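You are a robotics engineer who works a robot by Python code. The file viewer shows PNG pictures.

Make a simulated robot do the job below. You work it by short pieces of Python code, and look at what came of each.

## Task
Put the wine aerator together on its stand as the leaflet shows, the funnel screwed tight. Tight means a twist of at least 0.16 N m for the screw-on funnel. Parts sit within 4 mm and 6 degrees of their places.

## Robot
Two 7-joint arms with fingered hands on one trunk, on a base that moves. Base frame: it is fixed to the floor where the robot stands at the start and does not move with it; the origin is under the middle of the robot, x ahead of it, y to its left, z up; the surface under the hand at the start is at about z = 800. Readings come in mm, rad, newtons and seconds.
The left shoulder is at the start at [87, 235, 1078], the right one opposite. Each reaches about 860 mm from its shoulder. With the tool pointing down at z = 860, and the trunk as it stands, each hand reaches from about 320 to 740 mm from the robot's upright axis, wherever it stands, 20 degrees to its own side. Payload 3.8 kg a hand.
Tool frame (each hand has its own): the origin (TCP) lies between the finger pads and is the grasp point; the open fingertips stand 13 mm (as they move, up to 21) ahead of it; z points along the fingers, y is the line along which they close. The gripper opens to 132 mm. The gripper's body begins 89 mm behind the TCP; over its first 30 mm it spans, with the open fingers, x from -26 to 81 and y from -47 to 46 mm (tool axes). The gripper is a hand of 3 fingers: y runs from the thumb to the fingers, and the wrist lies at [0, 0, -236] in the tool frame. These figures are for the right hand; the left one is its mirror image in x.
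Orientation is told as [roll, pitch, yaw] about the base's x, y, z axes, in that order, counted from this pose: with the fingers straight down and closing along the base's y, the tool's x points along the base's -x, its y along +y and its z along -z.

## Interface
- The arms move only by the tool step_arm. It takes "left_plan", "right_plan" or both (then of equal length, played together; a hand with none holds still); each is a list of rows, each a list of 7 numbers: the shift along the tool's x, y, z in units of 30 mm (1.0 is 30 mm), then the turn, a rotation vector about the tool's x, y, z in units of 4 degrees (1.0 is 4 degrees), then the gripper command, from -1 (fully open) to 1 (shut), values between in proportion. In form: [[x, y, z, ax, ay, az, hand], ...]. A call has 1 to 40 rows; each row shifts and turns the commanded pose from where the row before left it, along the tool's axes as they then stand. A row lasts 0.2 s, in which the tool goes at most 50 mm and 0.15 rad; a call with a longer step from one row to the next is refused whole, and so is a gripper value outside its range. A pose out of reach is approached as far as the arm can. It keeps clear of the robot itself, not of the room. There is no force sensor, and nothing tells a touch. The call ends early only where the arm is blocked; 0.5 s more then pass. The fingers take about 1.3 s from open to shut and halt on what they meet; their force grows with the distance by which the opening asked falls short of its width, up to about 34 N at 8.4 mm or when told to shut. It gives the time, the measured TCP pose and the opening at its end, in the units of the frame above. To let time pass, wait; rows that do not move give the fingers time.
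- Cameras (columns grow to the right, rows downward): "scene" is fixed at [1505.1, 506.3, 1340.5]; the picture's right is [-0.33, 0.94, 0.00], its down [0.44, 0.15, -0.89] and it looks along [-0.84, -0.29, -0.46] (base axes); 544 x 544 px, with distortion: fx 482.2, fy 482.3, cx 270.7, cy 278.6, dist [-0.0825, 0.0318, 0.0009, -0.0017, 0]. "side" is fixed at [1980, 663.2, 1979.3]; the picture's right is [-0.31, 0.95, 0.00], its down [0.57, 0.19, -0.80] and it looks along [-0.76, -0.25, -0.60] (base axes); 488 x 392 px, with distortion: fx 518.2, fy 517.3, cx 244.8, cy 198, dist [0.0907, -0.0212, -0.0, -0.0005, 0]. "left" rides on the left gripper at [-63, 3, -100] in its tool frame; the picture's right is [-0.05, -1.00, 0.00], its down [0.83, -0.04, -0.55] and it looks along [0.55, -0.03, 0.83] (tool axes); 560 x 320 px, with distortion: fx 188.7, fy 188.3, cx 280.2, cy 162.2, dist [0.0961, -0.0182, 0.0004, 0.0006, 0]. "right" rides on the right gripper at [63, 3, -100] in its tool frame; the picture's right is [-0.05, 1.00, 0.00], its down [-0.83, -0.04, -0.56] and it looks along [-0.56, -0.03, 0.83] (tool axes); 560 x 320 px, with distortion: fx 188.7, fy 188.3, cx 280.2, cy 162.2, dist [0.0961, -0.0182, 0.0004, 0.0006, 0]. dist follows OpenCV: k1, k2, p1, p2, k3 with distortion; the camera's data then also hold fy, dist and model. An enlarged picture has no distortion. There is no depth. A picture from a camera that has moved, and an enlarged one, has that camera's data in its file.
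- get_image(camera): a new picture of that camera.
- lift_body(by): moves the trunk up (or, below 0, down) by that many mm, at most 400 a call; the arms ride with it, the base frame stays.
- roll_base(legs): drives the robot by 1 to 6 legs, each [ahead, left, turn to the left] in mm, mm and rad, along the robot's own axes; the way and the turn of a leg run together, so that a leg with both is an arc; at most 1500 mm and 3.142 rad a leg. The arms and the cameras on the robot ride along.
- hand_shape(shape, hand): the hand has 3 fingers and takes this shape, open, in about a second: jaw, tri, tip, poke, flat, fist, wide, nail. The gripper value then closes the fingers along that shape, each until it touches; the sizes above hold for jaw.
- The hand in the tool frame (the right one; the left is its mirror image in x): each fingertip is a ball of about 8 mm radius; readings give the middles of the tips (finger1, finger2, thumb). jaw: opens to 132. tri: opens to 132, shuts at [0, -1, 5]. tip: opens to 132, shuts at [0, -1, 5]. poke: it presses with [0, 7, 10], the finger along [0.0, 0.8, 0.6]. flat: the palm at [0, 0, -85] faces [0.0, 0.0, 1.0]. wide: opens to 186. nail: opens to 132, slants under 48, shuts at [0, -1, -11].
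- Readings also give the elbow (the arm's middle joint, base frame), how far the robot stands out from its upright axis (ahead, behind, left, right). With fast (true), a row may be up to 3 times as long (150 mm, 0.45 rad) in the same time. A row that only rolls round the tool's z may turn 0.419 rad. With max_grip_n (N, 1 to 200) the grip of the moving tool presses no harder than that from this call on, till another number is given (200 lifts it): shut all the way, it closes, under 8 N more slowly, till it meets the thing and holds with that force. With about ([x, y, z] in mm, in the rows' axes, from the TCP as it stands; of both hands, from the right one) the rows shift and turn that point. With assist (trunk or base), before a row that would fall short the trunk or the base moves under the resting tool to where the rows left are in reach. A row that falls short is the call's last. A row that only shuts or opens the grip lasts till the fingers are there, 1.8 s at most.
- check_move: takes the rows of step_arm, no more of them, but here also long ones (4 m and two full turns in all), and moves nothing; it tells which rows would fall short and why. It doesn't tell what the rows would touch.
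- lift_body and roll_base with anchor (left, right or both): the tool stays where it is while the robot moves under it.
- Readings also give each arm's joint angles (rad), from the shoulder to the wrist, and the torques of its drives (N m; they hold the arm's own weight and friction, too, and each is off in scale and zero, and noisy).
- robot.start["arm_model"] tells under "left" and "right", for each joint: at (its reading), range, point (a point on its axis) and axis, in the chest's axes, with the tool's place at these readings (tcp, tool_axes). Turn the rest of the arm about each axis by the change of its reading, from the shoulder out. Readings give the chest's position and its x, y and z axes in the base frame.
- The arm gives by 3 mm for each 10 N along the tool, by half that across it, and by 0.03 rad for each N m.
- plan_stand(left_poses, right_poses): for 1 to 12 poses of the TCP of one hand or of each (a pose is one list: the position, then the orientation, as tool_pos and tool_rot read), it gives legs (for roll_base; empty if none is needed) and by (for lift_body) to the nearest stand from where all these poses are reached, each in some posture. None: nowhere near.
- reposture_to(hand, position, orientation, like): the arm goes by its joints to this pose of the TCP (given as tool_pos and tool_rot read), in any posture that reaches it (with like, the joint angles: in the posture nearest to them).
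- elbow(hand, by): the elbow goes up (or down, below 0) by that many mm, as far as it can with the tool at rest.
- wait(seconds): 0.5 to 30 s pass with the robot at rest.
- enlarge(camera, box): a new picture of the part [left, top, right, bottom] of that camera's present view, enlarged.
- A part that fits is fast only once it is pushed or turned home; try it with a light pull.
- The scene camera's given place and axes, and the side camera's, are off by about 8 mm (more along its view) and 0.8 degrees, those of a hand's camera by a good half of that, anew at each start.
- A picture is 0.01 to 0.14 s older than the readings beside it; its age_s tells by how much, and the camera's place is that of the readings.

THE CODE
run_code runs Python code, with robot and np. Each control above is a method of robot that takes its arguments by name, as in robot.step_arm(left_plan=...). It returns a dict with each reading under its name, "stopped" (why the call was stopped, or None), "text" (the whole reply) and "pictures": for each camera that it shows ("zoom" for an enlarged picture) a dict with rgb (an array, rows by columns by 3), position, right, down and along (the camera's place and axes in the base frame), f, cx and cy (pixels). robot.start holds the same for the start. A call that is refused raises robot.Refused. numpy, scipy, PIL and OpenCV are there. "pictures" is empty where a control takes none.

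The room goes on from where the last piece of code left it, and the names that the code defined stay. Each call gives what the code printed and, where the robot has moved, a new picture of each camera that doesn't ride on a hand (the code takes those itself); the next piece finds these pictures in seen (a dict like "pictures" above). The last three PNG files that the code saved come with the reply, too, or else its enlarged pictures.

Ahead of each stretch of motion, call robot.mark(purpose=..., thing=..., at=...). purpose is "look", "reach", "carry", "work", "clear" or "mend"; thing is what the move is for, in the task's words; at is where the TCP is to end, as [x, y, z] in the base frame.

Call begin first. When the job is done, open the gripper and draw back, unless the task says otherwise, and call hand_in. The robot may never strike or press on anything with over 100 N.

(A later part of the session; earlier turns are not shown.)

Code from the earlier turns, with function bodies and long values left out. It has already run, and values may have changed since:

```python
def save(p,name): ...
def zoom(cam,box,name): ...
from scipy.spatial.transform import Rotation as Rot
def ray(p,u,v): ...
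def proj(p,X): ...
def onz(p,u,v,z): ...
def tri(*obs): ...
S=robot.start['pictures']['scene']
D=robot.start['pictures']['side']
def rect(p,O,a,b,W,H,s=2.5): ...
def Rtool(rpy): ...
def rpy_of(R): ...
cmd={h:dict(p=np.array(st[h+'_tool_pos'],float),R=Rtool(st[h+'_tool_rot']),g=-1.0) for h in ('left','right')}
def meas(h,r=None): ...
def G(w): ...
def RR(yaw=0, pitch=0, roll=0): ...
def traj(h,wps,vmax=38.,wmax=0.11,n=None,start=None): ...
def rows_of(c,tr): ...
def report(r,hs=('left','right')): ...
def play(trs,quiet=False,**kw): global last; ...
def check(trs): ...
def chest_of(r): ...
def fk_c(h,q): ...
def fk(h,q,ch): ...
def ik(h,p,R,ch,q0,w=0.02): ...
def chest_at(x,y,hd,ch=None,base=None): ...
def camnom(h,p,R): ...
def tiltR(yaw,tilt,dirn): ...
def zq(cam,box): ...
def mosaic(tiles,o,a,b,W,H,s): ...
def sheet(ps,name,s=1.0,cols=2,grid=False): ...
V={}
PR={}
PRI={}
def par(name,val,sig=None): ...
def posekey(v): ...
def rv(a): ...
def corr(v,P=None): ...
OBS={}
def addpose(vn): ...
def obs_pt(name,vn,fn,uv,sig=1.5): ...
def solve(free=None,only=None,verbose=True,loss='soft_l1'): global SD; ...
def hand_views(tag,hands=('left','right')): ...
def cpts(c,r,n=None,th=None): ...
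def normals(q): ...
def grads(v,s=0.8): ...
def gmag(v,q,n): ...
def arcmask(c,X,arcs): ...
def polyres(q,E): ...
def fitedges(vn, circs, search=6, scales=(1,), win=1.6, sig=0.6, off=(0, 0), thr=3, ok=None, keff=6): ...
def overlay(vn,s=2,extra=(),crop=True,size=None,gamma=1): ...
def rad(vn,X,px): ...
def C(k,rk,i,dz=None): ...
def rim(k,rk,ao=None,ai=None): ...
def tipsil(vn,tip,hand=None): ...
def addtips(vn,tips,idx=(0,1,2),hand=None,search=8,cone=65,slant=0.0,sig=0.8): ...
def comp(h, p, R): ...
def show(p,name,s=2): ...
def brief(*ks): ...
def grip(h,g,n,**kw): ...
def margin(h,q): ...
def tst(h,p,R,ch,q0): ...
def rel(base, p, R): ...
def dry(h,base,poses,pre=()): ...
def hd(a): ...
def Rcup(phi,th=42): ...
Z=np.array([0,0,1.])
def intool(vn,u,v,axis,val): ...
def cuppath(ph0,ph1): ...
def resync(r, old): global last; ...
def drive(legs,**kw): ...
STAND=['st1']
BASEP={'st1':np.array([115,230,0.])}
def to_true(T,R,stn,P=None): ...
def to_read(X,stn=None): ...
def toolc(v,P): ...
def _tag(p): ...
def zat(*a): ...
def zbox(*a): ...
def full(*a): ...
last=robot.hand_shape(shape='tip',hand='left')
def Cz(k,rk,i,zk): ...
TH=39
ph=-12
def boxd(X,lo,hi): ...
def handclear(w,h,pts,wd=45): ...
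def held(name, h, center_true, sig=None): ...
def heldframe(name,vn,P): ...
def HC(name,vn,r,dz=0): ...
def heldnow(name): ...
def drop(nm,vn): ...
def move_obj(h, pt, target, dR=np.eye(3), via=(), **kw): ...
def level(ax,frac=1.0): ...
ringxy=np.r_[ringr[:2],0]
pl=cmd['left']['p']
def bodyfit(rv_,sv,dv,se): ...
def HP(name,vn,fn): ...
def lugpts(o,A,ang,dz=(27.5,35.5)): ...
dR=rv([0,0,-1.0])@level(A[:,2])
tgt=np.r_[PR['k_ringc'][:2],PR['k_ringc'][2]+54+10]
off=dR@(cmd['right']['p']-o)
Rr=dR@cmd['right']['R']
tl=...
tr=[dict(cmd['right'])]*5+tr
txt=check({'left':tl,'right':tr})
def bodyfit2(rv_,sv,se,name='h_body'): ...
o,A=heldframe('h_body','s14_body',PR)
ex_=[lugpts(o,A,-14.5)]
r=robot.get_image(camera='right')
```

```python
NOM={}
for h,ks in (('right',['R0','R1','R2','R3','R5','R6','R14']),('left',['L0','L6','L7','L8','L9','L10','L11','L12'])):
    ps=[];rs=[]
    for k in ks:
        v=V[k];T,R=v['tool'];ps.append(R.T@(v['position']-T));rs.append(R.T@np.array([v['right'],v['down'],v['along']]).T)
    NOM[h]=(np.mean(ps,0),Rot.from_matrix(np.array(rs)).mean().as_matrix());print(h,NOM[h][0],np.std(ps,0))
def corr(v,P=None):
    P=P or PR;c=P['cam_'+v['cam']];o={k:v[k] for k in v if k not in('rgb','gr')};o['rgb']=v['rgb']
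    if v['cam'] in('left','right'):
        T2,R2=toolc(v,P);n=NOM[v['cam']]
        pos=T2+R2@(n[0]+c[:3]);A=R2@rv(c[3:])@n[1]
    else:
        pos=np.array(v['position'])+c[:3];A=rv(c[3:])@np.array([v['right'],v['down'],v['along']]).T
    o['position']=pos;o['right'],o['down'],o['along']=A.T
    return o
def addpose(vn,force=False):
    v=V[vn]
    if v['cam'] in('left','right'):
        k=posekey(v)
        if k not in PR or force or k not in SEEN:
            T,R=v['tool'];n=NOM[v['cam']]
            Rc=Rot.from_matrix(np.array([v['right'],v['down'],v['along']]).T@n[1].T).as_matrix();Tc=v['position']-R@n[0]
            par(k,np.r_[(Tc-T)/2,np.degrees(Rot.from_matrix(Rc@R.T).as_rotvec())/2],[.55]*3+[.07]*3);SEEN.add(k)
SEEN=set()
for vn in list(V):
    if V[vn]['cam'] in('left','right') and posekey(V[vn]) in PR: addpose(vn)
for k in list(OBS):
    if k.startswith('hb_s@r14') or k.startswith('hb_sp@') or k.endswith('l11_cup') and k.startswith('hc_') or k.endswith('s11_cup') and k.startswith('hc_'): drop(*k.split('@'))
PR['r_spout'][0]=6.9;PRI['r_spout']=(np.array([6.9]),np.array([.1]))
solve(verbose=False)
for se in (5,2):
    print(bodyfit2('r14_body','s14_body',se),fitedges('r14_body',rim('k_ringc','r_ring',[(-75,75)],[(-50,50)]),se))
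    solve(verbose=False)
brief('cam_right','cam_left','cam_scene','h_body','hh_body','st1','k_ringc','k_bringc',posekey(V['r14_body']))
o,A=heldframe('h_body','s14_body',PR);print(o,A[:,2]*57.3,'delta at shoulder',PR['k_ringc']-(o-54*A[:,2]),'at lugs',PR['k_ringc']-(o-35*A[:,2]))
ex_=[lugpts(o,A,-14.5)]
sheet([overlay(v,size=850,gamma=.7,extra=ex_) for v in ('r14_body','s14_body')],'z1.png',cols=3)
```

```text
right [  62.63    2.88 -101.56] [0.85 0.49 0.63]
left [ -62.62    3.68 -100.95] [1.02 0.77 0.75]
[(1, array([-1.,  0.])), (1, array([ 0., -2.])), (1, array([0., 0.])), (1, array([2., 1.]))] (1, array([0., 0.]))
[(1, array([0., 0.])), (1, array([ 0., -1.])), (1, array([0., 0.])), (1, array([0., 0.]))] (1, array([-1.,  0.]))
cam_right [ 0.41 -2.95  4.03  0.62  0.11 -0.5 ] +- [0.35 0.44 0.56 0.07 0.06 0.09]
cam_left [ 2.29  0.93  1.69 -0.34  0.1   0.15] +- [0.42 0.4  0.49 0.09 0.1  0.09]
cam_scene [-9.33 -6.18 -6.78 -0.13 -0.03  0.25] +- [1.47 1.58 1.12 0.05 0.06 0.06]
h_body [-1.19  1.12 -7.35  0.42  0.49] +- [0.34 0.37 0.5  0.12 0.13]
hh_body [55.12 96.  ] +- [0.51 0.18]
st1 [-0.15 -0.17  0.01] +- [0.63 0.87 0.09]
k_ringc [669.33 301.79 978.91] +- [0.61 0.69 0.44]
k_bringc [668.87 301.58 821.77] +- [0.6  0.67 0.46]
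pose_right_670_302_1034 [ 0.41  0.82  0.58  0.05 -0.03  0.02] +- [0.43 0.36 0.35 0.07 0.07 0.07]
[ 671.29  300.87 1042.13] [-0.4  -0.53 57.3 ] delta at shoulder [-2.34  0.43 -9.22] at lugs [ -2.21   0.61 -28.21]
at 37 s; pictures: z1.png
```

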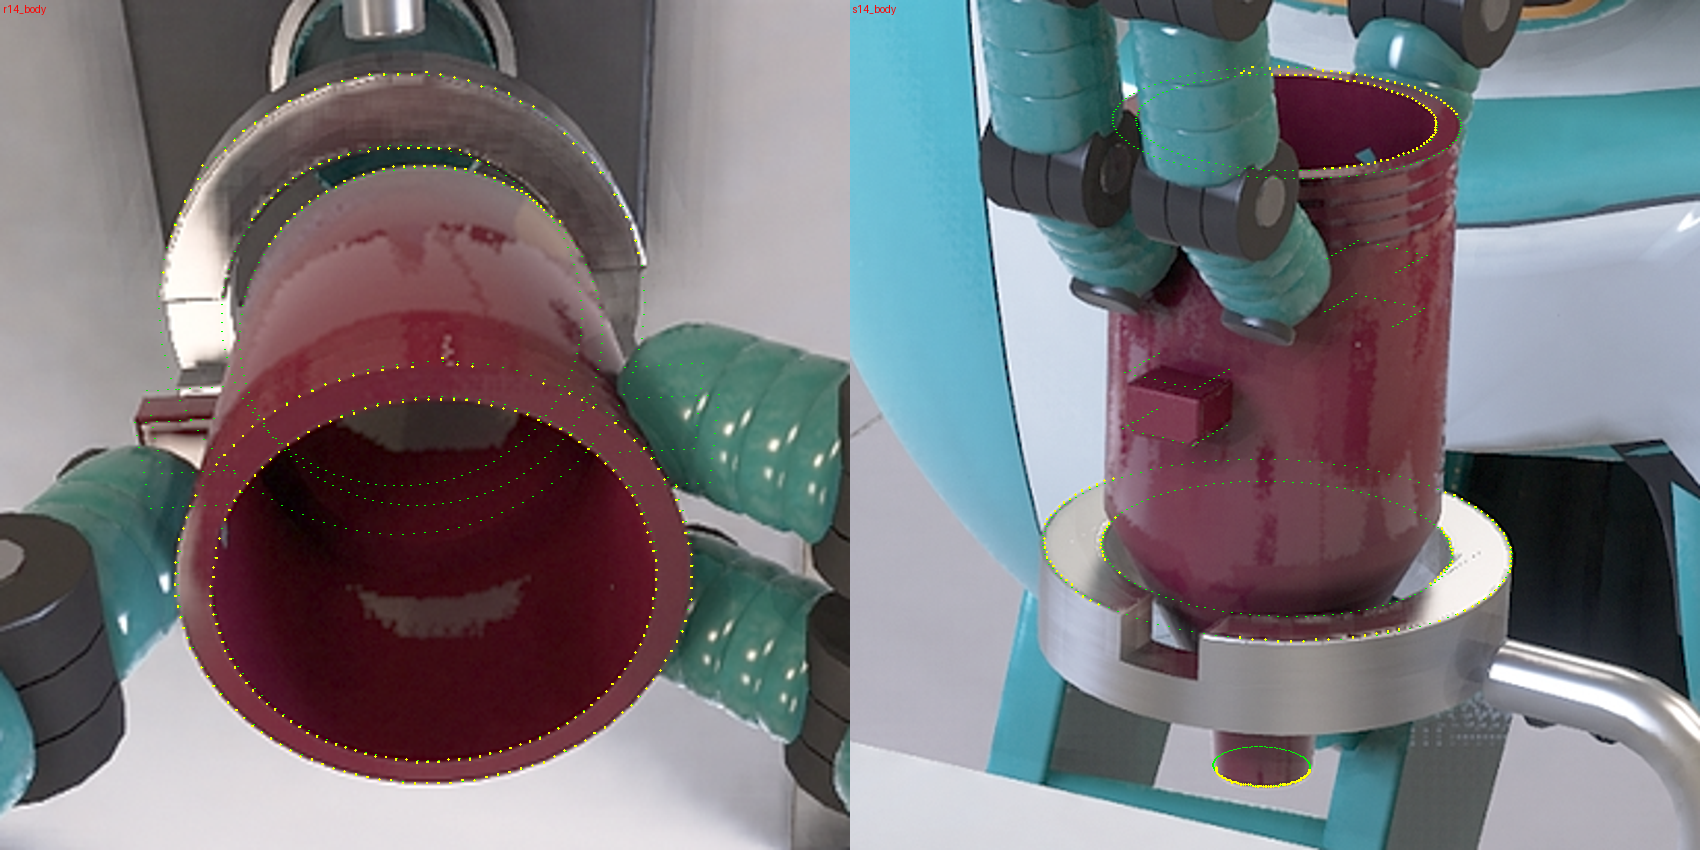

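```python
rc=PR['k_ringc']
move_obj('right',o-45*A[:,2],np.r_[rc[:2],rc[2]+38.5-45],rv([0,0,-.6])@level(A[:,2],.8),via=[np.r_[rc[:2],o[2]-45-6]],vmax=7)
Tt,Rt=to_true(*meas('right'),'st1')
full('right','R15')
V['r15_body']=zat('right',corr(V['R15']),Tt+[0,0,-15],50)
V['s15_body']=zat('scene',corr(S),Tt+[0,0,-38],78)
for se in (5,2):
    print(bodyfit2('r15_body','s15_body',se),fitedges('r15_body',rim('k_ringc','r_ring',[(-70,70)],[(-5,5)]),se),fitedges('s15_body',rim('k_ringc','r_ring',[(-110,-45),(-10,110)],[(-1,1)]),2))
    drop('hb_s','r15_body');solve(verbose=False)
o,A=heldframe('h_body','s15_body',PR);print(o,A[:,2]*57.3,'at lugs',PR['k_ringc']-(o-35*A[:,2]))
ex_=[lugpts(o,A,-14.5)]
sheet([overlay(v,size=850,gamma=.7,extra=ex_) for v in ('r15_body','s15_body')],'z1.png',cols=3)
```

```text
t 38.9 stopped None
right [ 668.3  303.4 1009.7] [   0.23    0.11 -106.8 ] w 39.6 err [ 1.31 -2.87 -2.93] [ 0.06  0.06 -0.2 ] 
   q [2.344, 0.408, -1.353, 0.953, -1.3, 1.726, -1.773] tau [23.03, 8.07, 4.51, -0.96, 0.03, 0.07, 0.0] elb [504.5, 61.4, 1190.0]
[(1, array([-1.,  1.])), (1, array([ 3., -2.])), (1, array([0., 2.])), (1, array([0., 2.]))] (1, array([-1.,  1.])) (1, array([1., 0.]))
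[(1, array([0., 0.])), (1, array([0., 0.])), (1, array([0., 0.])), (1, array([0., 0.]))] (1, array([0., 0.])) (1, array([1., 0.]))
[ 669.    301.91 1016.98] [-0.11 -0.43 57.3 ] at lugs [ 0.22 -0.31 -2.99]
at 39 s; pictures: scene, side, z1.png
```

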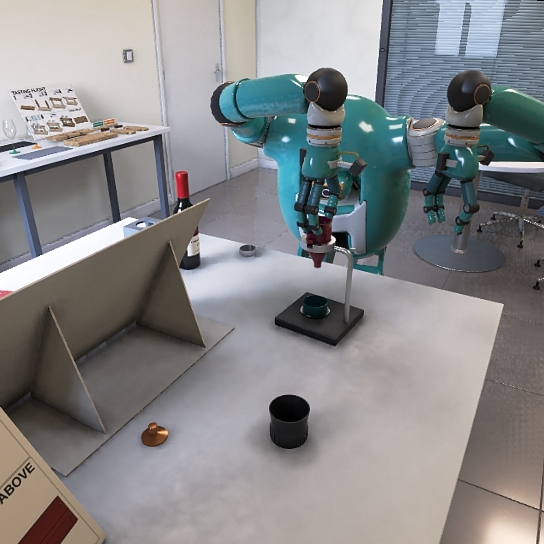

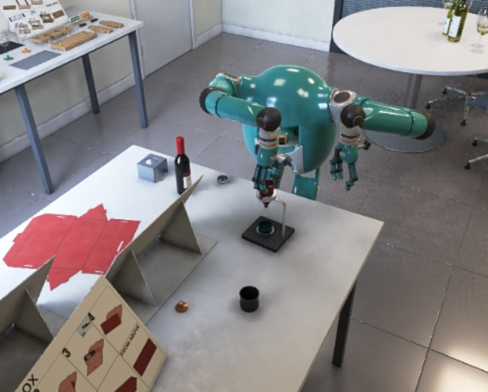

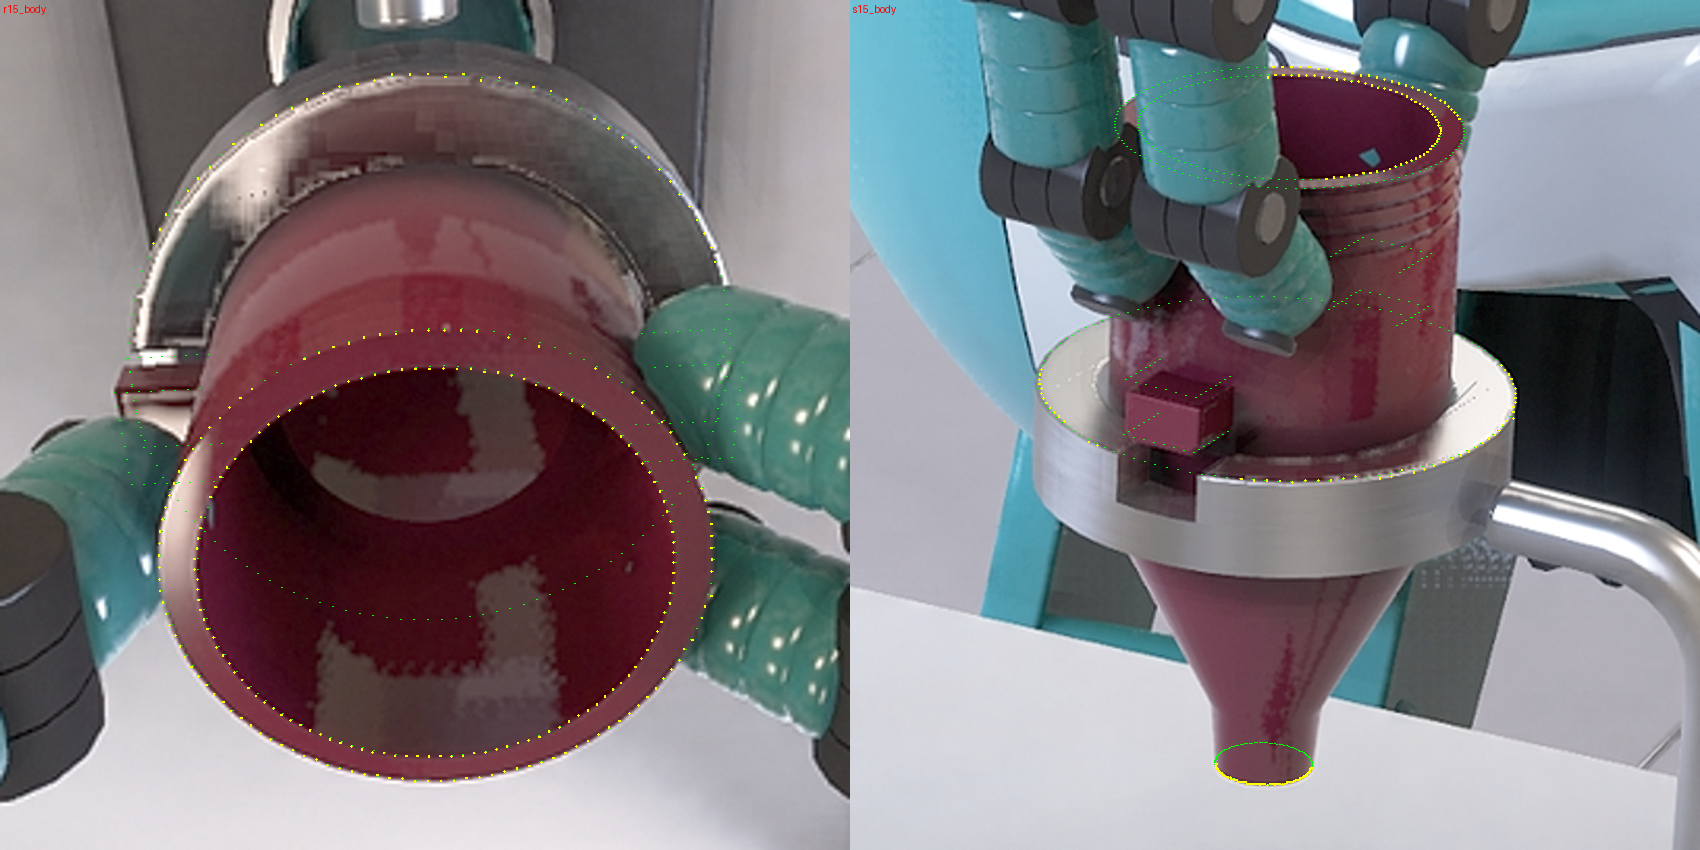

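```python
c0=cmd['right'];Rn=rv([0,0,-.25])@c0['R']
play({'right':[dict(p=c0['p']+[.15,-.3,-d],R=Rn,g=1.0) for d in (1.5,4.5,7.5,9.5,10.6)]})
Tt,Rt=to_true(*meas('right'),'st1')
full('right','R16')
V['r16_body']=zat('right',corr(V['R16']),Tt+[0,0,-10],50)
V['s16_body']=zat('scene',corr(S),Tt+[0,0,-30],78)
ex_=[cpts(PR['k_ringc'],32.75)]
sheet([overlay(v,size=750,gamma=.7,extra=ex_+[cpts(PR['k_ringc']+[0,0,28],23.5)]) for v in ('r16_body','s16_body')],'z1.png',cols=3)
```

```text
t 40.3 stopped None
right [668.3 303.5 999.4] [   0.23    0.34 -107.37] w 39.2 err [ 1.16 -2.47 -2.63] [ 0.28 -0.01 -0.52] 
   q [2.328, 0.415, -1.356, 0.976, -1.307, 1.709, -1.756] tau [21.05, 10.01, 3.69, -0.37, -0.32, 0.22, -0.02] elb [506.7, 54.7, 1186.5]
at 40 s; pictures: scene, side, z1.png
```

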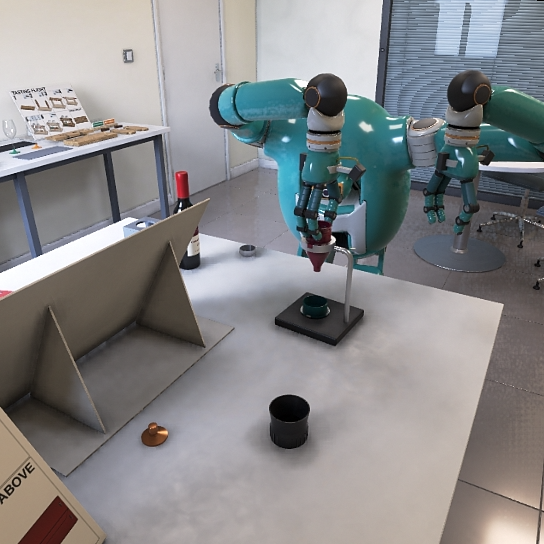

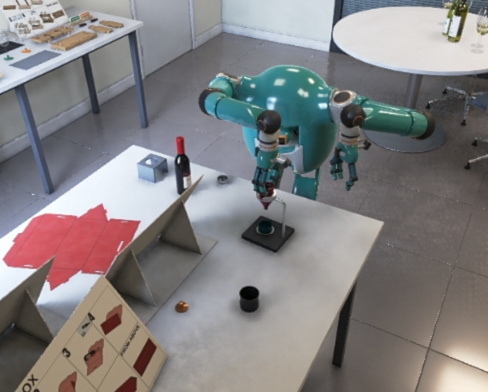

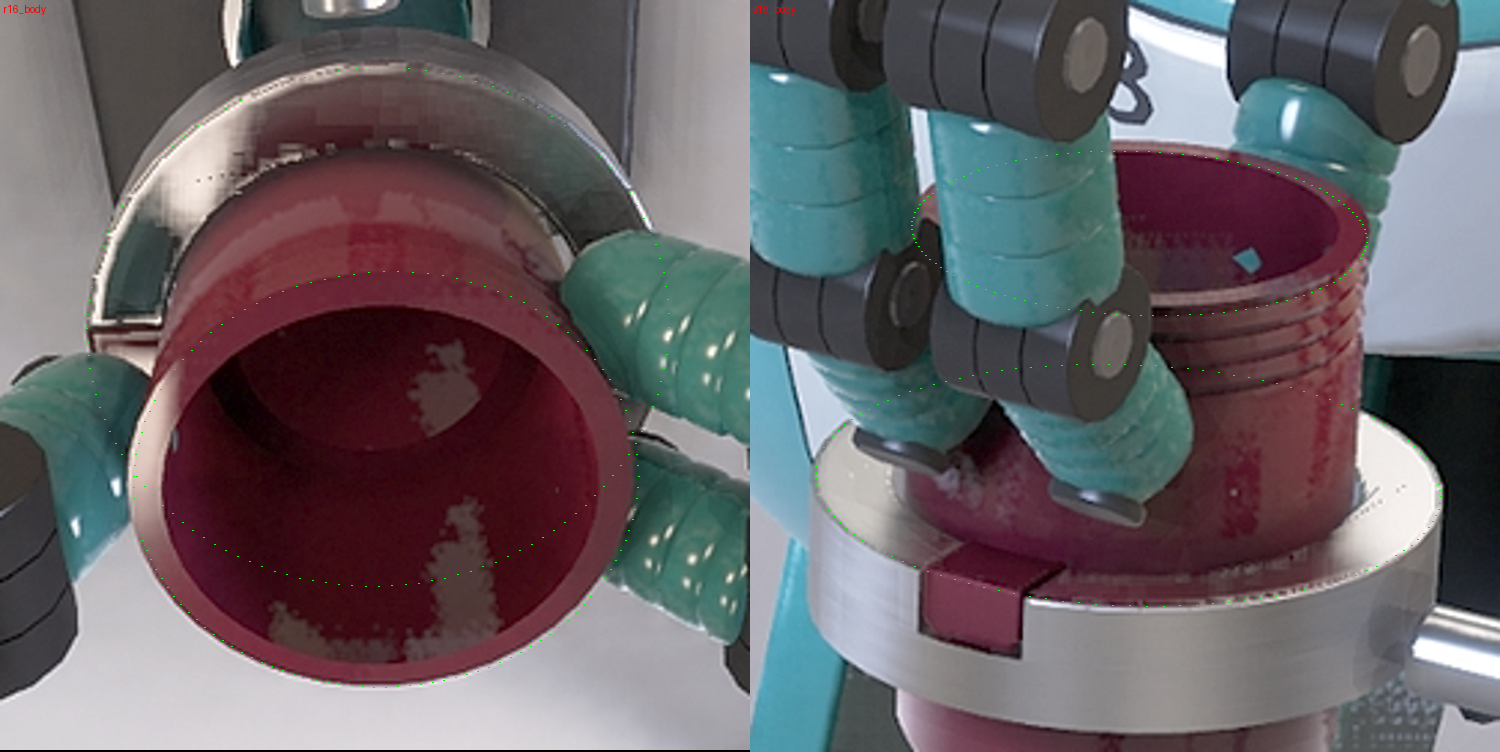

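```python
c0=cmd['right']
robot.mark(purpose='clear',thing='aerator body',at=[668,303,1050])
t1=[dict(p=c0['p']+[0,0,-.8],R=c0['R'],g=1.0),dict(p=c0['p']+[0,0,-.8],R=c0['R'],g=G(58))]
play({'right':t1},quiet=True)
play({'right':traj('right',[(c0['p']+[0,0,45],None,G(62))],vmax=20)})
full('right','R17')
par('k_btop',PR['k_ringc']+[0,0,28]);par('t_btop',[0,0],3)
V['r17_body']=zat('right',corr(V['R17']),PR['k_ringc']+[0,0,15],42)
V['s17_body']=zat('scene',corr(S),PR['k_ringc']+[0,0,0],78)
def CT(k,tk,rk,i,dz=0): return lambda P:P[k]+cpts([0,0,dz],P[rk][i])@rv([P[tk][0],P[tk][1],0]).T
def rimT(k,tk,rk,ao=None,ai=None): return {k+'_o':(CT(k,tk,rk,0),ao),k+'_i':(CT(k,tk,rk,1),ai)}
for se in (6,2):
    print([fitedges(v,rimT('k_btop','t_btop','r_body'),se) for v in ('r17_body','s17_body')],fitedges('r17_body',rim('k_ringc','r_ring',[(-70,70)],[(-1,1)]),se));solve(verbose=False)
brief('k_btop','t_btop','k_ringc','k_sievec')
sheet([overlay(v,size=750,gamma=.6,extra=ex_) for v in ('r17_body','s17_body')],'z1.png',cols=3)
sv=PR['k_sievec']*[1,1,0]
for base in [(115,230,0),(90,330,-15),(110,400,-20),(120,450,-30)]:
    print(base,[dry('right',base,[(sv+930*Z,RR(y)),(sv+818*Z,RR(y))],pre=[((560,180,1040),RR(-110))]) for y in (-110,-150)])
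```

```text
t 42.9 stopped None
right [ 666.8  302.6 1044.5] [   0.23    0.23 -107.37] w 60.6 err [-0.34 -3.37 -2.53] [ 0.17  0.03 -0.52] 
   q [2.398, 0.389, -1.332, 0.866, -1.285, 1.789, -1.805] tau [23.07, 8.42, 3.64, -0.61, 0.02, 0.05, -0.1] elb [495.0, 71.4, 1206.3]
[(1, array([1., 3.])), (1, array([ 0., -4.]))] (1, array([ 2., -1.]))
[(1, array([0., 0.])), (1, array([0., 0.]))] (1, array([ 1., -1.]))
k_btop [ 668.67  301.69 1007.95] +- [0.81 0.58 0.4 ]
t_btop [0.05 0.13] +- [0.25 0.21]
k_ringc [669.34 301.82 979.03] +- [0.8  0.57 0.39]
k_sievec [418.92  51.97 819.13] +- [0.54 0.41 0.51]
(115, 230, 0) ['row 2, 3 (row 2: joint 4, 6 at its end (1 is at the shoulder); short by 8.0 mm and 0.0 rad; another posture of', 'row 2, 3 (row 2: joint 4 at its end (1 is at the shoulder); short by 15.0 mm and 0.052 rad; another posture of']
(90, 330, -15) ['ok', 'ok']
(110, 400, -20) ['ok', 'ok']
(120, 450, -30) ['ok', 'ok']
at 43 s; pictures: scene, side, z1.png
```

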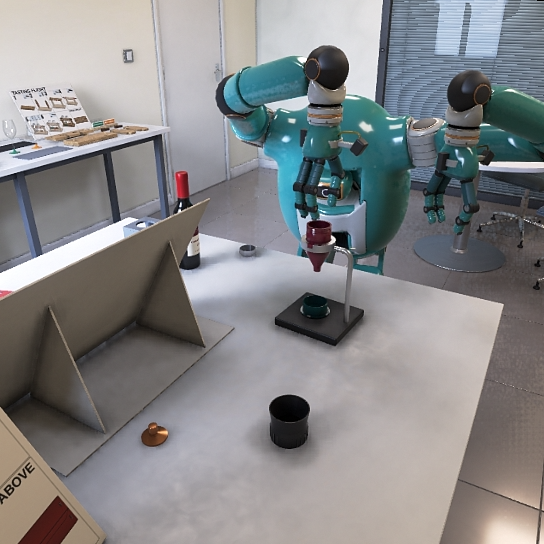

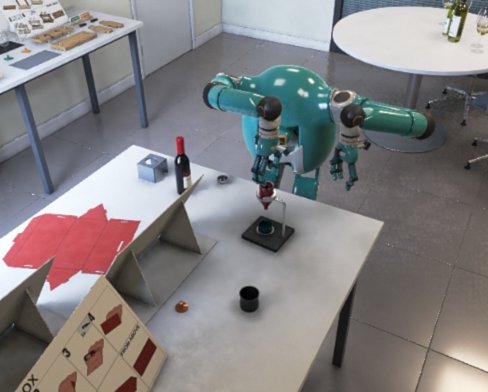

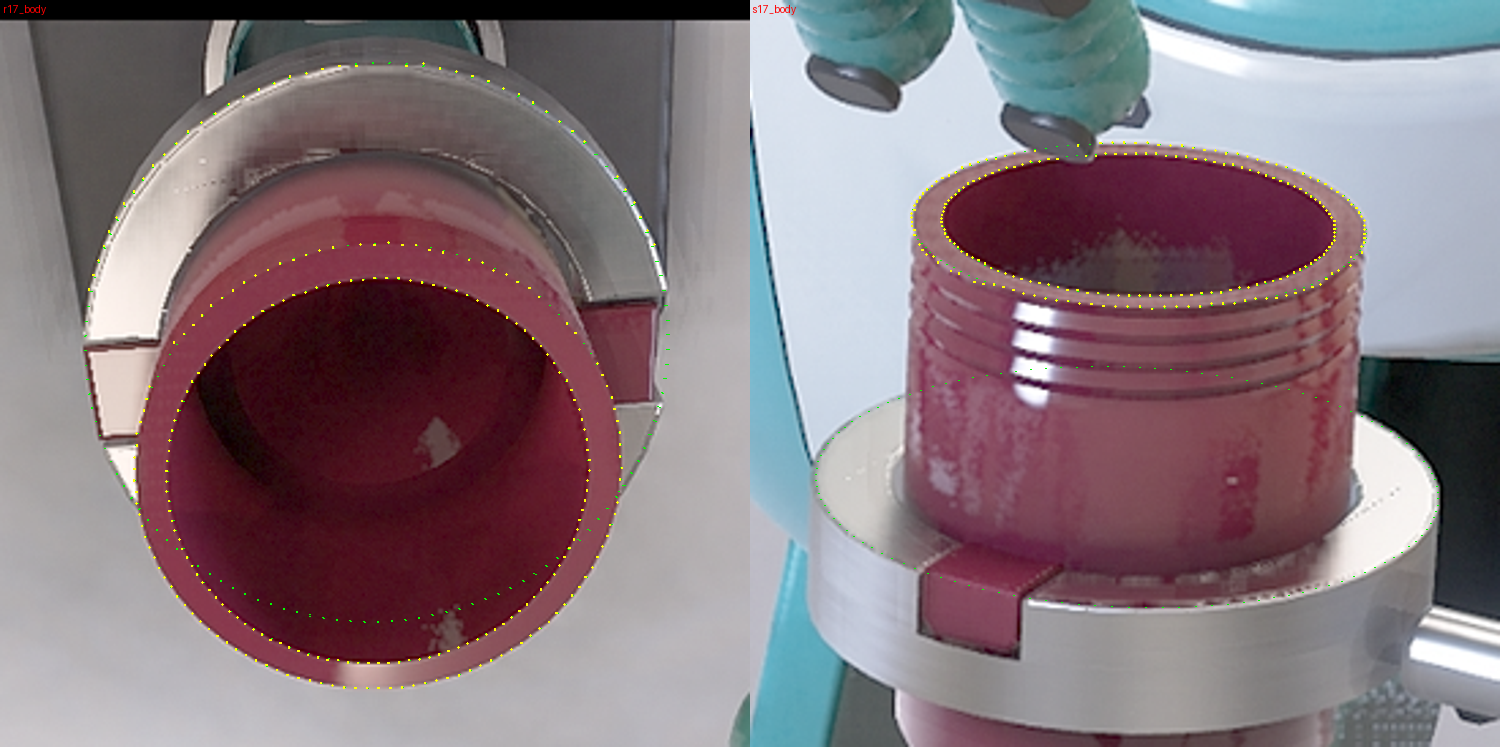

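```python
par('r_led',[20.35,16.5,36.],[.1,2,5]);par('r_flange',[23.2,11.,19.7],[.5,3,1])
v='r17_body'
print(fitedges(v,{'led_i':(lambda P:cpts(P['k_btop']-[0,0,P['r_led'][2]],P['r_led'][1]),[(110,250)]),'led_o':(lambda P:cpts(P['k_btop']-[0,0,P['r_led'][2]],P['r_led'][0]),[(100,260)])},10,thr=.5,win=3))
for v,a in (('r6_sieve',(-80,80)),('r0_sieve',(-70,70))):
    print(fitedges(v,{'flange':(lambda P:cpts(P['k_sievec']-[0,0,P['r_flange'][1]],P['r_flange'][0]),[a])},3,thr=1))
solve(verbose=False,free=lambda k:k in('r_led','r_flange'));brief('r_led','r_flange')
dp=tri((corr(V['s_diff2']),1390-1120,741-544),(corr(V['l7_diff']),834-560,768-544));print('knob top',dp)
par('k_diff',dp[0]);kd=dp[0]
for vn,px in (('l7_diff',(27.5,83.5,20)),):print(rad(vn,kd,np.array(px)))
c=corr(V['l7_diff']);print([ (lambda o,d:(o+d*np.linalg.norm((kd-o)[:2])/np.linalg.norm(d[:2]))[2])(*ray(c,274,y-544)) for y in (768,716,704,676,667)])
print('cabinet',onz(corr(V['R1']),410,73,0),onz(corr(V['R1']),482,87,0),onz(corr(V['L6']),18,175,0),onz(corr(V['L6']),0,200,0),onz(corr(V['L6']),50,265,0),onz(corr(V['L6']),0,0,0),onz(corr(V['L6']),212,262,0))
sx=[cpts(PR['k_sievec']-[0,0,d],r) for d,r in ((PR['r_flange'][1],PR['r_flange'][0]),(PR['k_sievec'][2]-800,19.7))]
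sheet([overlay('r17_body',size=550,gamma=.45),overlay('s_sieve',size=550,extra=sx),overlay('l6_sieve',size=550,extra=sx)],'z1.png',cols=3)
```

```text
(1, array([-1.,  2.]))
(1, array([0., 0.]))
(1, array([0., 0.]))
r_led [20.4  16.01 34.07] +- [0.1  0.15 0.32]
r_flange [23.1  11.15 19.7 ] +- [0.08 0.3  1.  ]
knob top (array([1065.63,  164.06,  825.2 ]), [0.5, 0.5])
[ 6.3  19.12  4.58]
[np.float64(825.568655684737), np.float64(813.2972255512059), np.float64(810.4408385165217), np.float64(803.7397360277855), np.float64(801.5749762363188)]
cabinet [2608.47 2368.29    0.  ] [7390.31 7654.99    0.  ] [-251.15 2290.23    0.  ] [-496.05 2560.53    0.  ] [-1381.68  2707.81     0.  ] [ 709.26 1741.18    0.  ] [-1352.75  1171.29     0.  ]
at 43 s; pictures: z1.png
```

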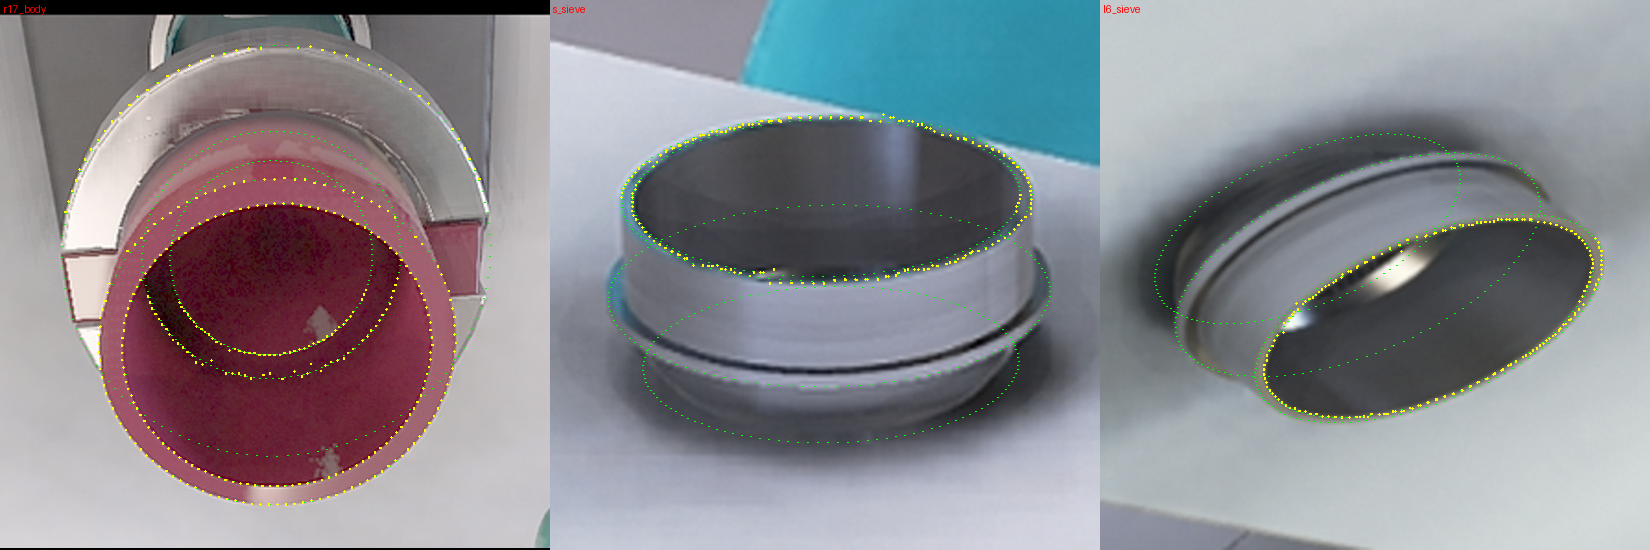

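```python
def legs_to(wps):
    b=np.array(last['robot x, y, heading'],float);out=[]
    for x,y,h in wps:
        th=np.radians(h)-b[2];d=np.array([x,y])-b[:2];a=b[2]+th/2
        v=np.array([[np.cos(a),np.sin(a)],[-np.sin(a),np.cos(a)]])@d/np.sinc(th/2/np.pi)
        out.append([v[0],v[1],th]);b=np.array([x,y,np.radians(h)])
    return out
robot.mark(purpose='reach',thing='sieve',at=[419,52,820])
lg=legs_to([(105,390,-20)]);print(lg)
drive(lg)
def newstand(n):
    STAND[0]=n;BASEP[n]=np.r_[last['robot x, y, heading'][:2],0];par(n,np.zeros(3),[1.,1.,.08])
newstand('st2')
t1=traj('right',[((560,190,1030),RR(-135),G(64)),(sv+[20,20,925],RR(-150),G(68)),(sv+865*Z,RR(-150),G(68))],vmax=38)
txt=check({'right':t1});print(len(t1),txt)
if 'short' not in txt:
    play({'right':t1})
    full('right','R18');show(V['R18'],'right.png')
    V['r18_sieve']=zat('right',corr(V['R18']),PR['k_sievec']-[0,0,5],40)
    for se in (10,2):
        print(fitedges('r18_sieve',rim('k_sievec','r_sieve'),se));solve(verbose=False)
    brief('k_sievec','st2',posekey(V['R18']));print(to_read(PR['k_sievec']))
    overlay('r18_sieve',size=600).save('z1.png')
```

```text
[[np.float64(-38.42790643039243), np.float64(158.54136627394394), np.float64(-0.3470658503988659)]]
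None [105.7, 398.5, -0.351] [624.0, 280.0, 574.0, 302.0] [144.8, 379.7, 1079.5]
t 44.8 stopped None
left [ 635.6  520.6 1008.9] [  0.11   0.23 109.78] w 45.5 err [-0.57  1.06 -1.2 ] [-0.14 -0.11 -0.17] 
   q [1.765, 1.511, -0.812, 1.906, -1.279, 1.888, 1.595] tau [11.09, 4.45, 5.47, -1.33, -0.11, 0.22, 0.06] elb [518.8, 775.6, 1144.0]
right [ 648.8  273.  1045.2] [   0.11    0.11 -127.31] w 60.6 err [-1.47 -3.05 -2.53] [ 0.17 -0.03 -0.53] 
   q [2.398, 0.389, -1.332, 0.867, -1.285, 1.787, -1.805] tau [22.66, 9.14, 3.98, -0.69, 0.02, 0.11, -0.12] elb [410.1, 111.4, 1208.9]
13 every row is in reach
right fingertips at the last pose, as now bent (base frame): [[446.0, 23.0, 856.0], [425.0, 11.0, 856.0], [398.0, 84.0, 857.0]]
t 47.8 stopped None
right [417.4  50.  861.1] [  -0.11   -0.17 -150.34] w 66.2 err [-1.52 -1.97 -3.9 ] [ 0.01  0.21 -0.34] 
   q [1.913, 1.426, -1.398, 2.243, -1.463, 1.408, -1.197] tau [14.15, 6.35, 4.88, 0.47, -0.15, 0.02, -0.01] elb [208.4, -159.9, 1145.2]
(1, array([-1., -4.]))
code15:70: RuntimeWarning: invalid value encountered in sqrt
  C=np.linalg.pinv(s.jac.T@s.jac);sd=np.sqrt(np.diag(C));global SD
(1, array([0., 0.]))
k_sievec [419.06  52.03 819.17] +- [0.5  0.41 0.52]
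st2 [-0.33 -0.36 -0.03] +- [0.69 0.66 0.07]
pose_right_417_50_861 [-0.76  0.61 -0.4  -0.04 -0.07  0.08] +- [0.51 0.5  0.37 0.07 0.07 0.07]
[419.55  52.52 819.17]
at 48 s; pictures: scene, side, right.png, z1.png
```

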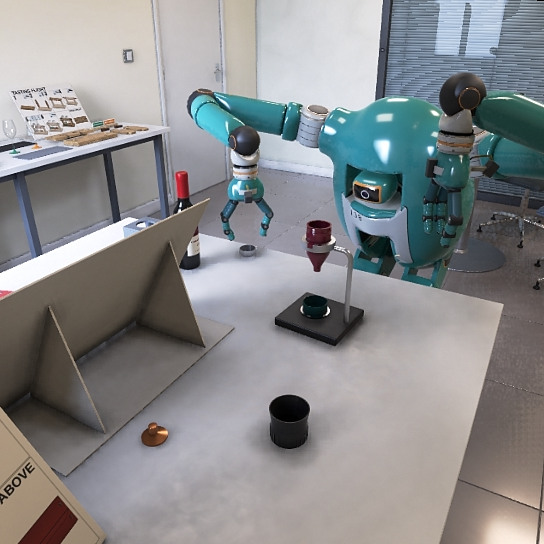

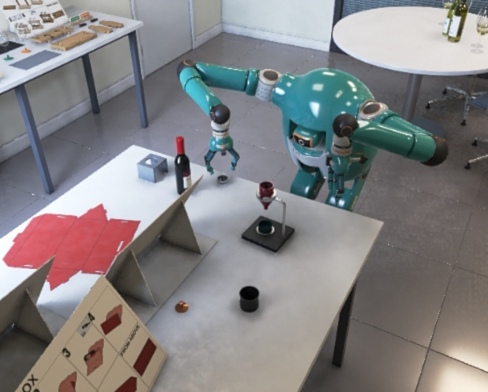

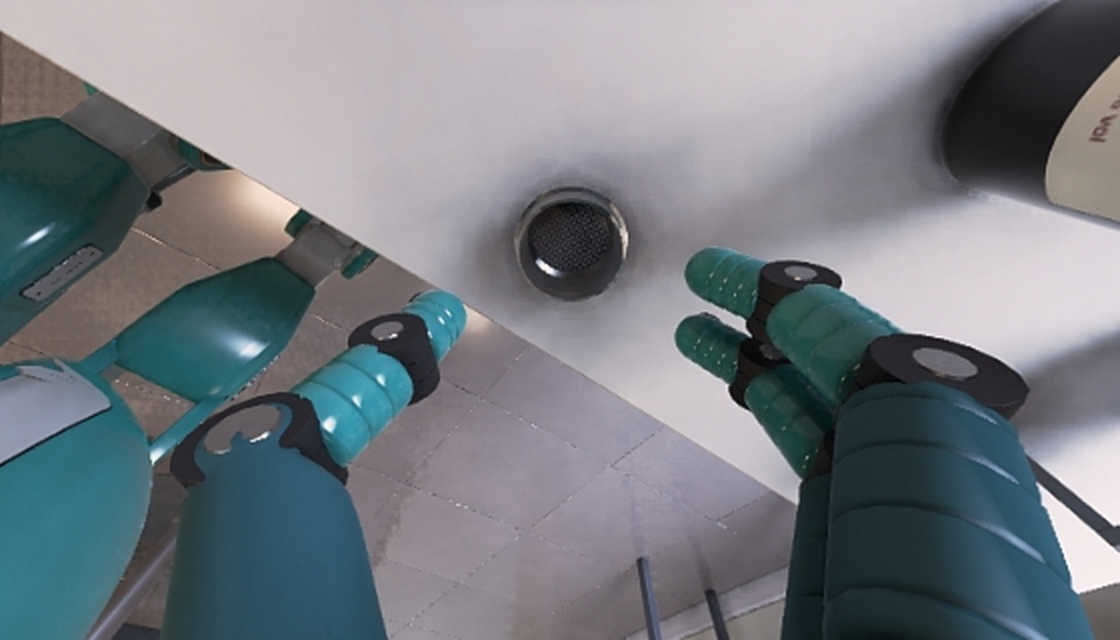

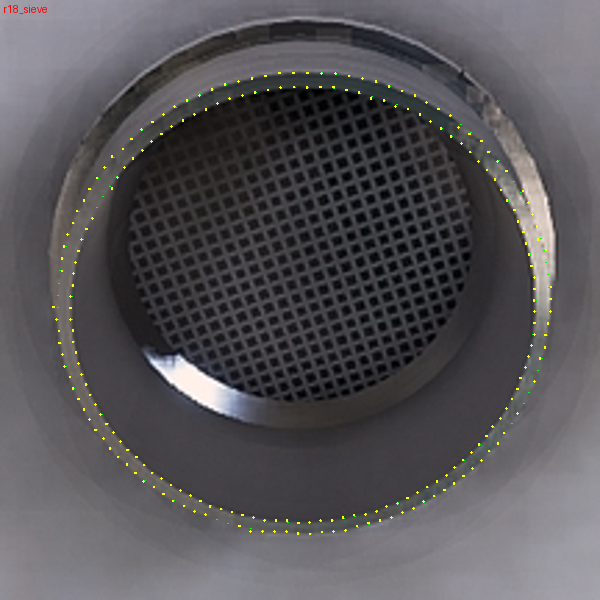

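```python
def truepose(vn): return toolc(V[vn],PR)
def to_cmd(h,vn,p,R):
    T,Rm=truepose(vn);return np.array(p,float)+cmd[h]['p']-T,cmd[h]['R']@Rm.T@R
R=RR(-150);p=np.r_[PR['k_sievec'][:2],820.3]-1.2*R[:,1]
pc,Rc=to_cmd('right','R18',p,R)
play({'right':traj('right',[(pc,Rc,G(56))],vmax=15)})
full('right','R19');V['r19_sieve']=zat('right',corr(V['R19']),PR['k_sievec']-[0,0,5],38)
for se in (8,2):
    fitedges('r19_sieve',rim('k_sievec','r_sieve'),se);solve(verbose=False)
T,Rm=truepose('R19');off=Rm.T@(PR['k_sievec']-T);print('sieve rim in tool',off)
if np.hypot(off[0],off[1]-1.2)<1.5 and abs(off[2]-1.1)<1.2:
    grip('right',1.0,10);print(last['right_fingertips'])
full('right','R20');V['r20_sieve']=zat('right',corr(V['R20']),PR['k_sievec']-[0,0,5],38);V['s20_sieve']=zat('scene',corr(S),PR['k_sievec'],100)
sheet([overlay('r19_sieve',crop=False,s=1.3),overlay('r20_sieve',crop=False,s=1.3,extra=[cpts(PR['k_sievec'],21.3)]),overlay('s20_sieve',size=500,extra=[cpts(PR['k_sievec'],21.3),PR['k_sievec']+np.array([[0,40,0],[0,-40,0]])])],'z1.png',cols=2)
```

```text
t 49.3 stopped None
right [419.   53.2 821.3] [   0.17    0.4  -150.29] w 55.9 err [-2.23 -1.72 -3.3 ] [ 0.03 -0.29 -0.58] 
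   q [1.848, 1.388, -1.459, 2.238, -1.573, 1.328, -1.171] tau [14.41, 7.11, 4.65, 0.78, -0.06, 0.04, -0.07] elb [217.9, -159.7, 1126.7]
sieve rim in tool [0.33 0.82 1.34]
t 50.6 stopped None
right [419.1  53.2 821.3] [   0.11    0.4  -150.29] w 35.5 err [-2.13 -1.72 -3.3 ] [ 0.08 -0.27 -0.58] 
   q [1.848, 1.388, -1.457, 2.238, -1.573, 1.328, -1.171] tau [14.19, 6.13, 4.72, 0.37, -0.11, 0.03, -0.06] elb [217.9, -159.7, 1126.7]
[[12.7, 26.5, 5.0], [-11.4, 26.1, 4.5], [-0.2, -25.2, 3.7]]
at 51 s; pictures: scene, side, z1.png
```

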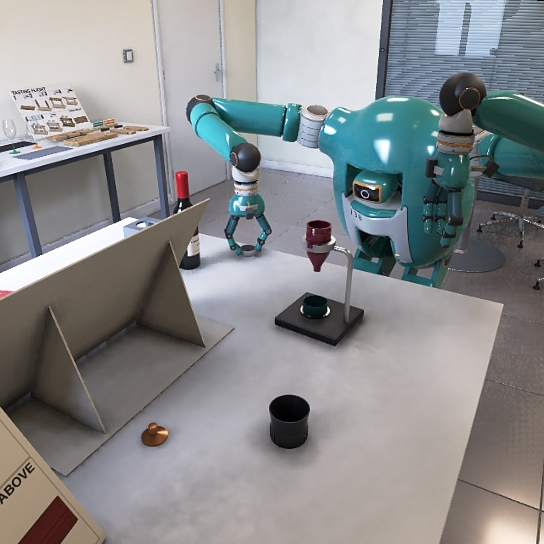

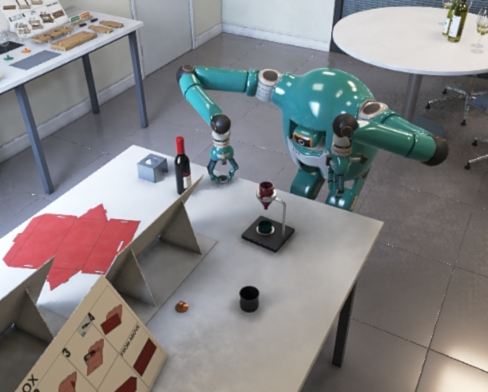

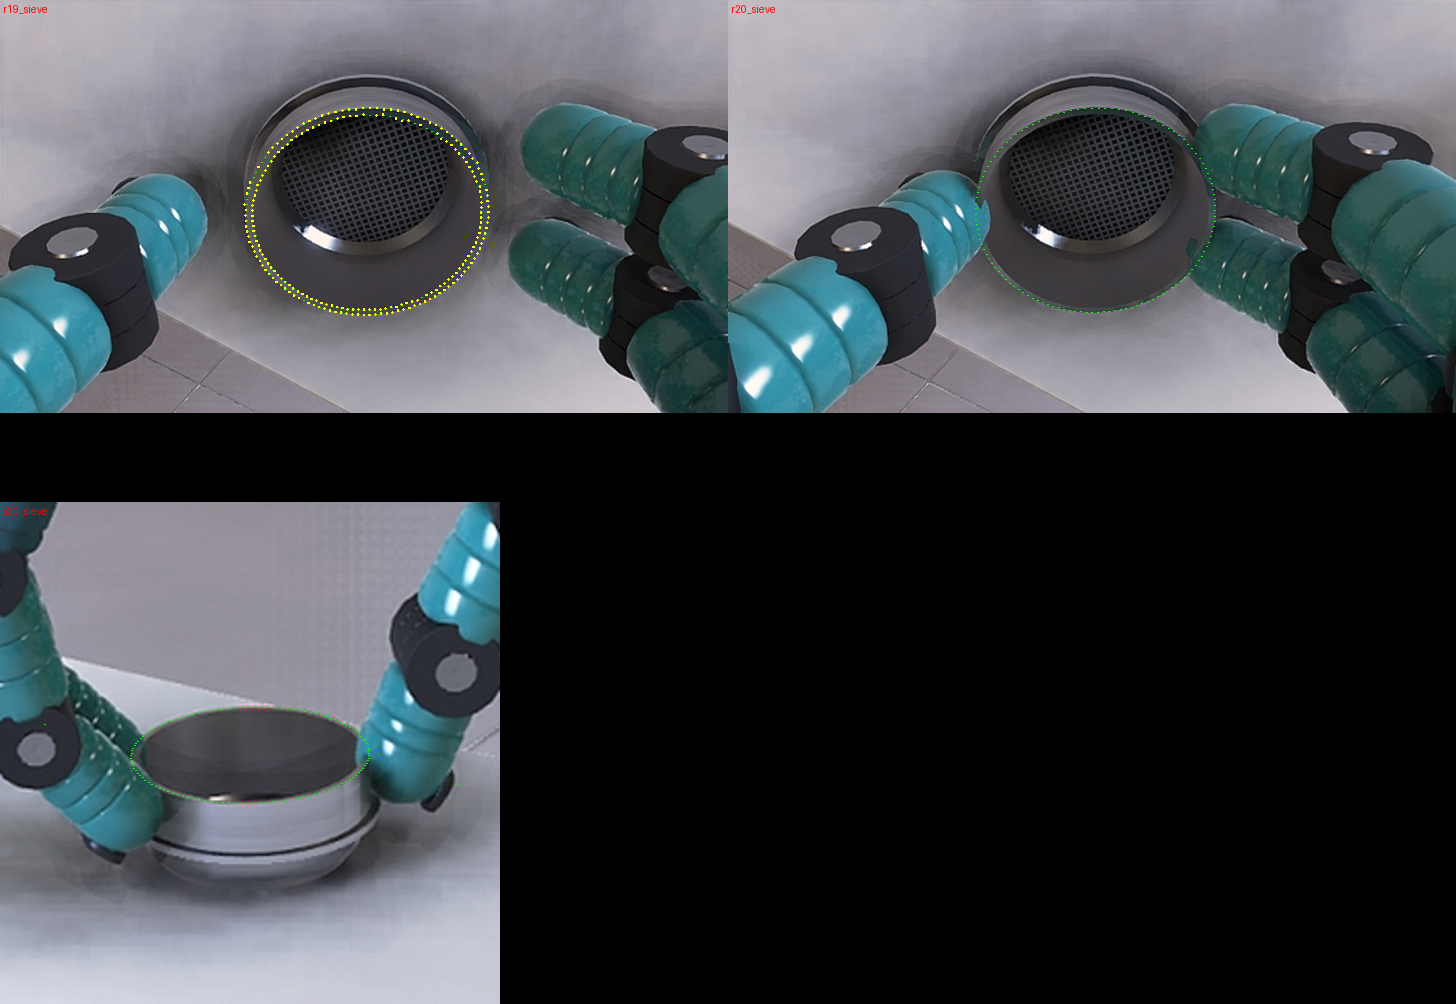

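```python
robot.mark(purpose='carry',thing='sieve',at=[440,75,1040])
p0=cmd['right']['p']
t1=traj('right',[(p0+[0,0,30],None),((440,75,1040),RR(-160))],vmax=34)
txt=check({'right':t1});print(txt)
if 'short' not in txt: play({'right':t1})
full('right','R21');show(V['R21'],'right.png',1)
ex=hd(-9.9);ey=hd(80.1)
bt=PR['k_btop']*[1,1,0];df=PR['k_diff']*[1,1,0];fu=PR['k_func']*[1,1,0];post=bt+70.3*hd(75.5)
print(PR['k_func'],'edge',np.dot(ey,PR['k_tc']))
for u,e,h in [(700,235,-110),(680,225,-115),(720,225,-115),(660,225,-105)]:
    b=u*ex+(755+e)*ey;base=(b[0],b[1],h);print(np.round(base))
    for y in (60,-10):
        print('  diff',y,dry('left',base,[(df+1000*Z,RR(h+130)),(df+880*Z,RR(y)),(df+826*Z,RR(y)),((df+bt)/2+1000*Z,RR(y)),(bt+1065*Z,RR(y)),(bt+1020*Z,RR(y))]))
    for y0 in (80,65,50):
        print('  fun',y0,dry('left',base,[(fu+1000*Z,RR(h+130)),(fu+900*Z,RR(y0)),(fu+840*Z,RR(y0)),(bt+1095*Z,RR(y0)),(bt+1050*Z,RR(y0))]+[(bt+1045*Z,RR(y0-d)) for d in (100,200,280,300,320,335)]))
    print('  sieve',dry('right',base,[(bt+1060*Z,RR(-255)),(bt+1020*Z,RR(-255))]))
```

```text
every row is in reach
right fingertips at the last pose, as now bent (base frame): [[458.0, 52.0, 1031.0], [435.0, 44.0, 1031.0], [429.0, 97.0, 1032.0]]
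t 52.8 stopped None
right [ 438.4   70.9 1036.2] [  -0.17    0.06 -160.54] w 34.5 err [-1.6 -4.1 -3.8] [ 0.18  0.   -0.54] 
   q [2.255, 1.356, -1.246, 2.011, -1.105, 1.737, -1.047] tau [15.6, 1.98, 4.73, -1.4, -0.07, 0.09, -0.08] elb [230.5, -133.7, 1209.5]
[993.49 349.09 852.16] edge 754.4275456518548
[ 860.  855. -110.]
Traceback (most recent call last):
  File "code56", line 14, in <module>
    print('  diff',y,dry('left',base,[(df+1000*Z,RR(h+130)),(df+880*Z,RR(y)),(df+826*Z,RR(y)),((df+bt)/2+1000*Z,RR(y)),(bt+1065*Z,RR(y)),(bt+1020*Z,RR(y))]))
                     ~~~^^^^^^^^^^^^^^^^^^^^^^^^^^^^^^^^^^^^^^^^^^^^^^^^^^^^^^^^^^^^^^^^^^^^^^^^^^^^^^^^^^^^^^^^^^^^^^^^^^^^^^^^^^^^^^^^^^^^^^^^^^^^^^^^^^^^
  File "code24", line 8, in dry
    t=robot.check_move(**{h+'_plan':rows_of(cmd[h],wp)})['text'].split('\n')[0]
      ~~~~~~~~~~~~~~~~^^^^^^^^^^^^^^^^^^^^^^^^^^^^^^^^^^
Refused: -128.31828926243418 is not a number from -50 to 50
at 53 s; pictures: scene, side, right.png
```

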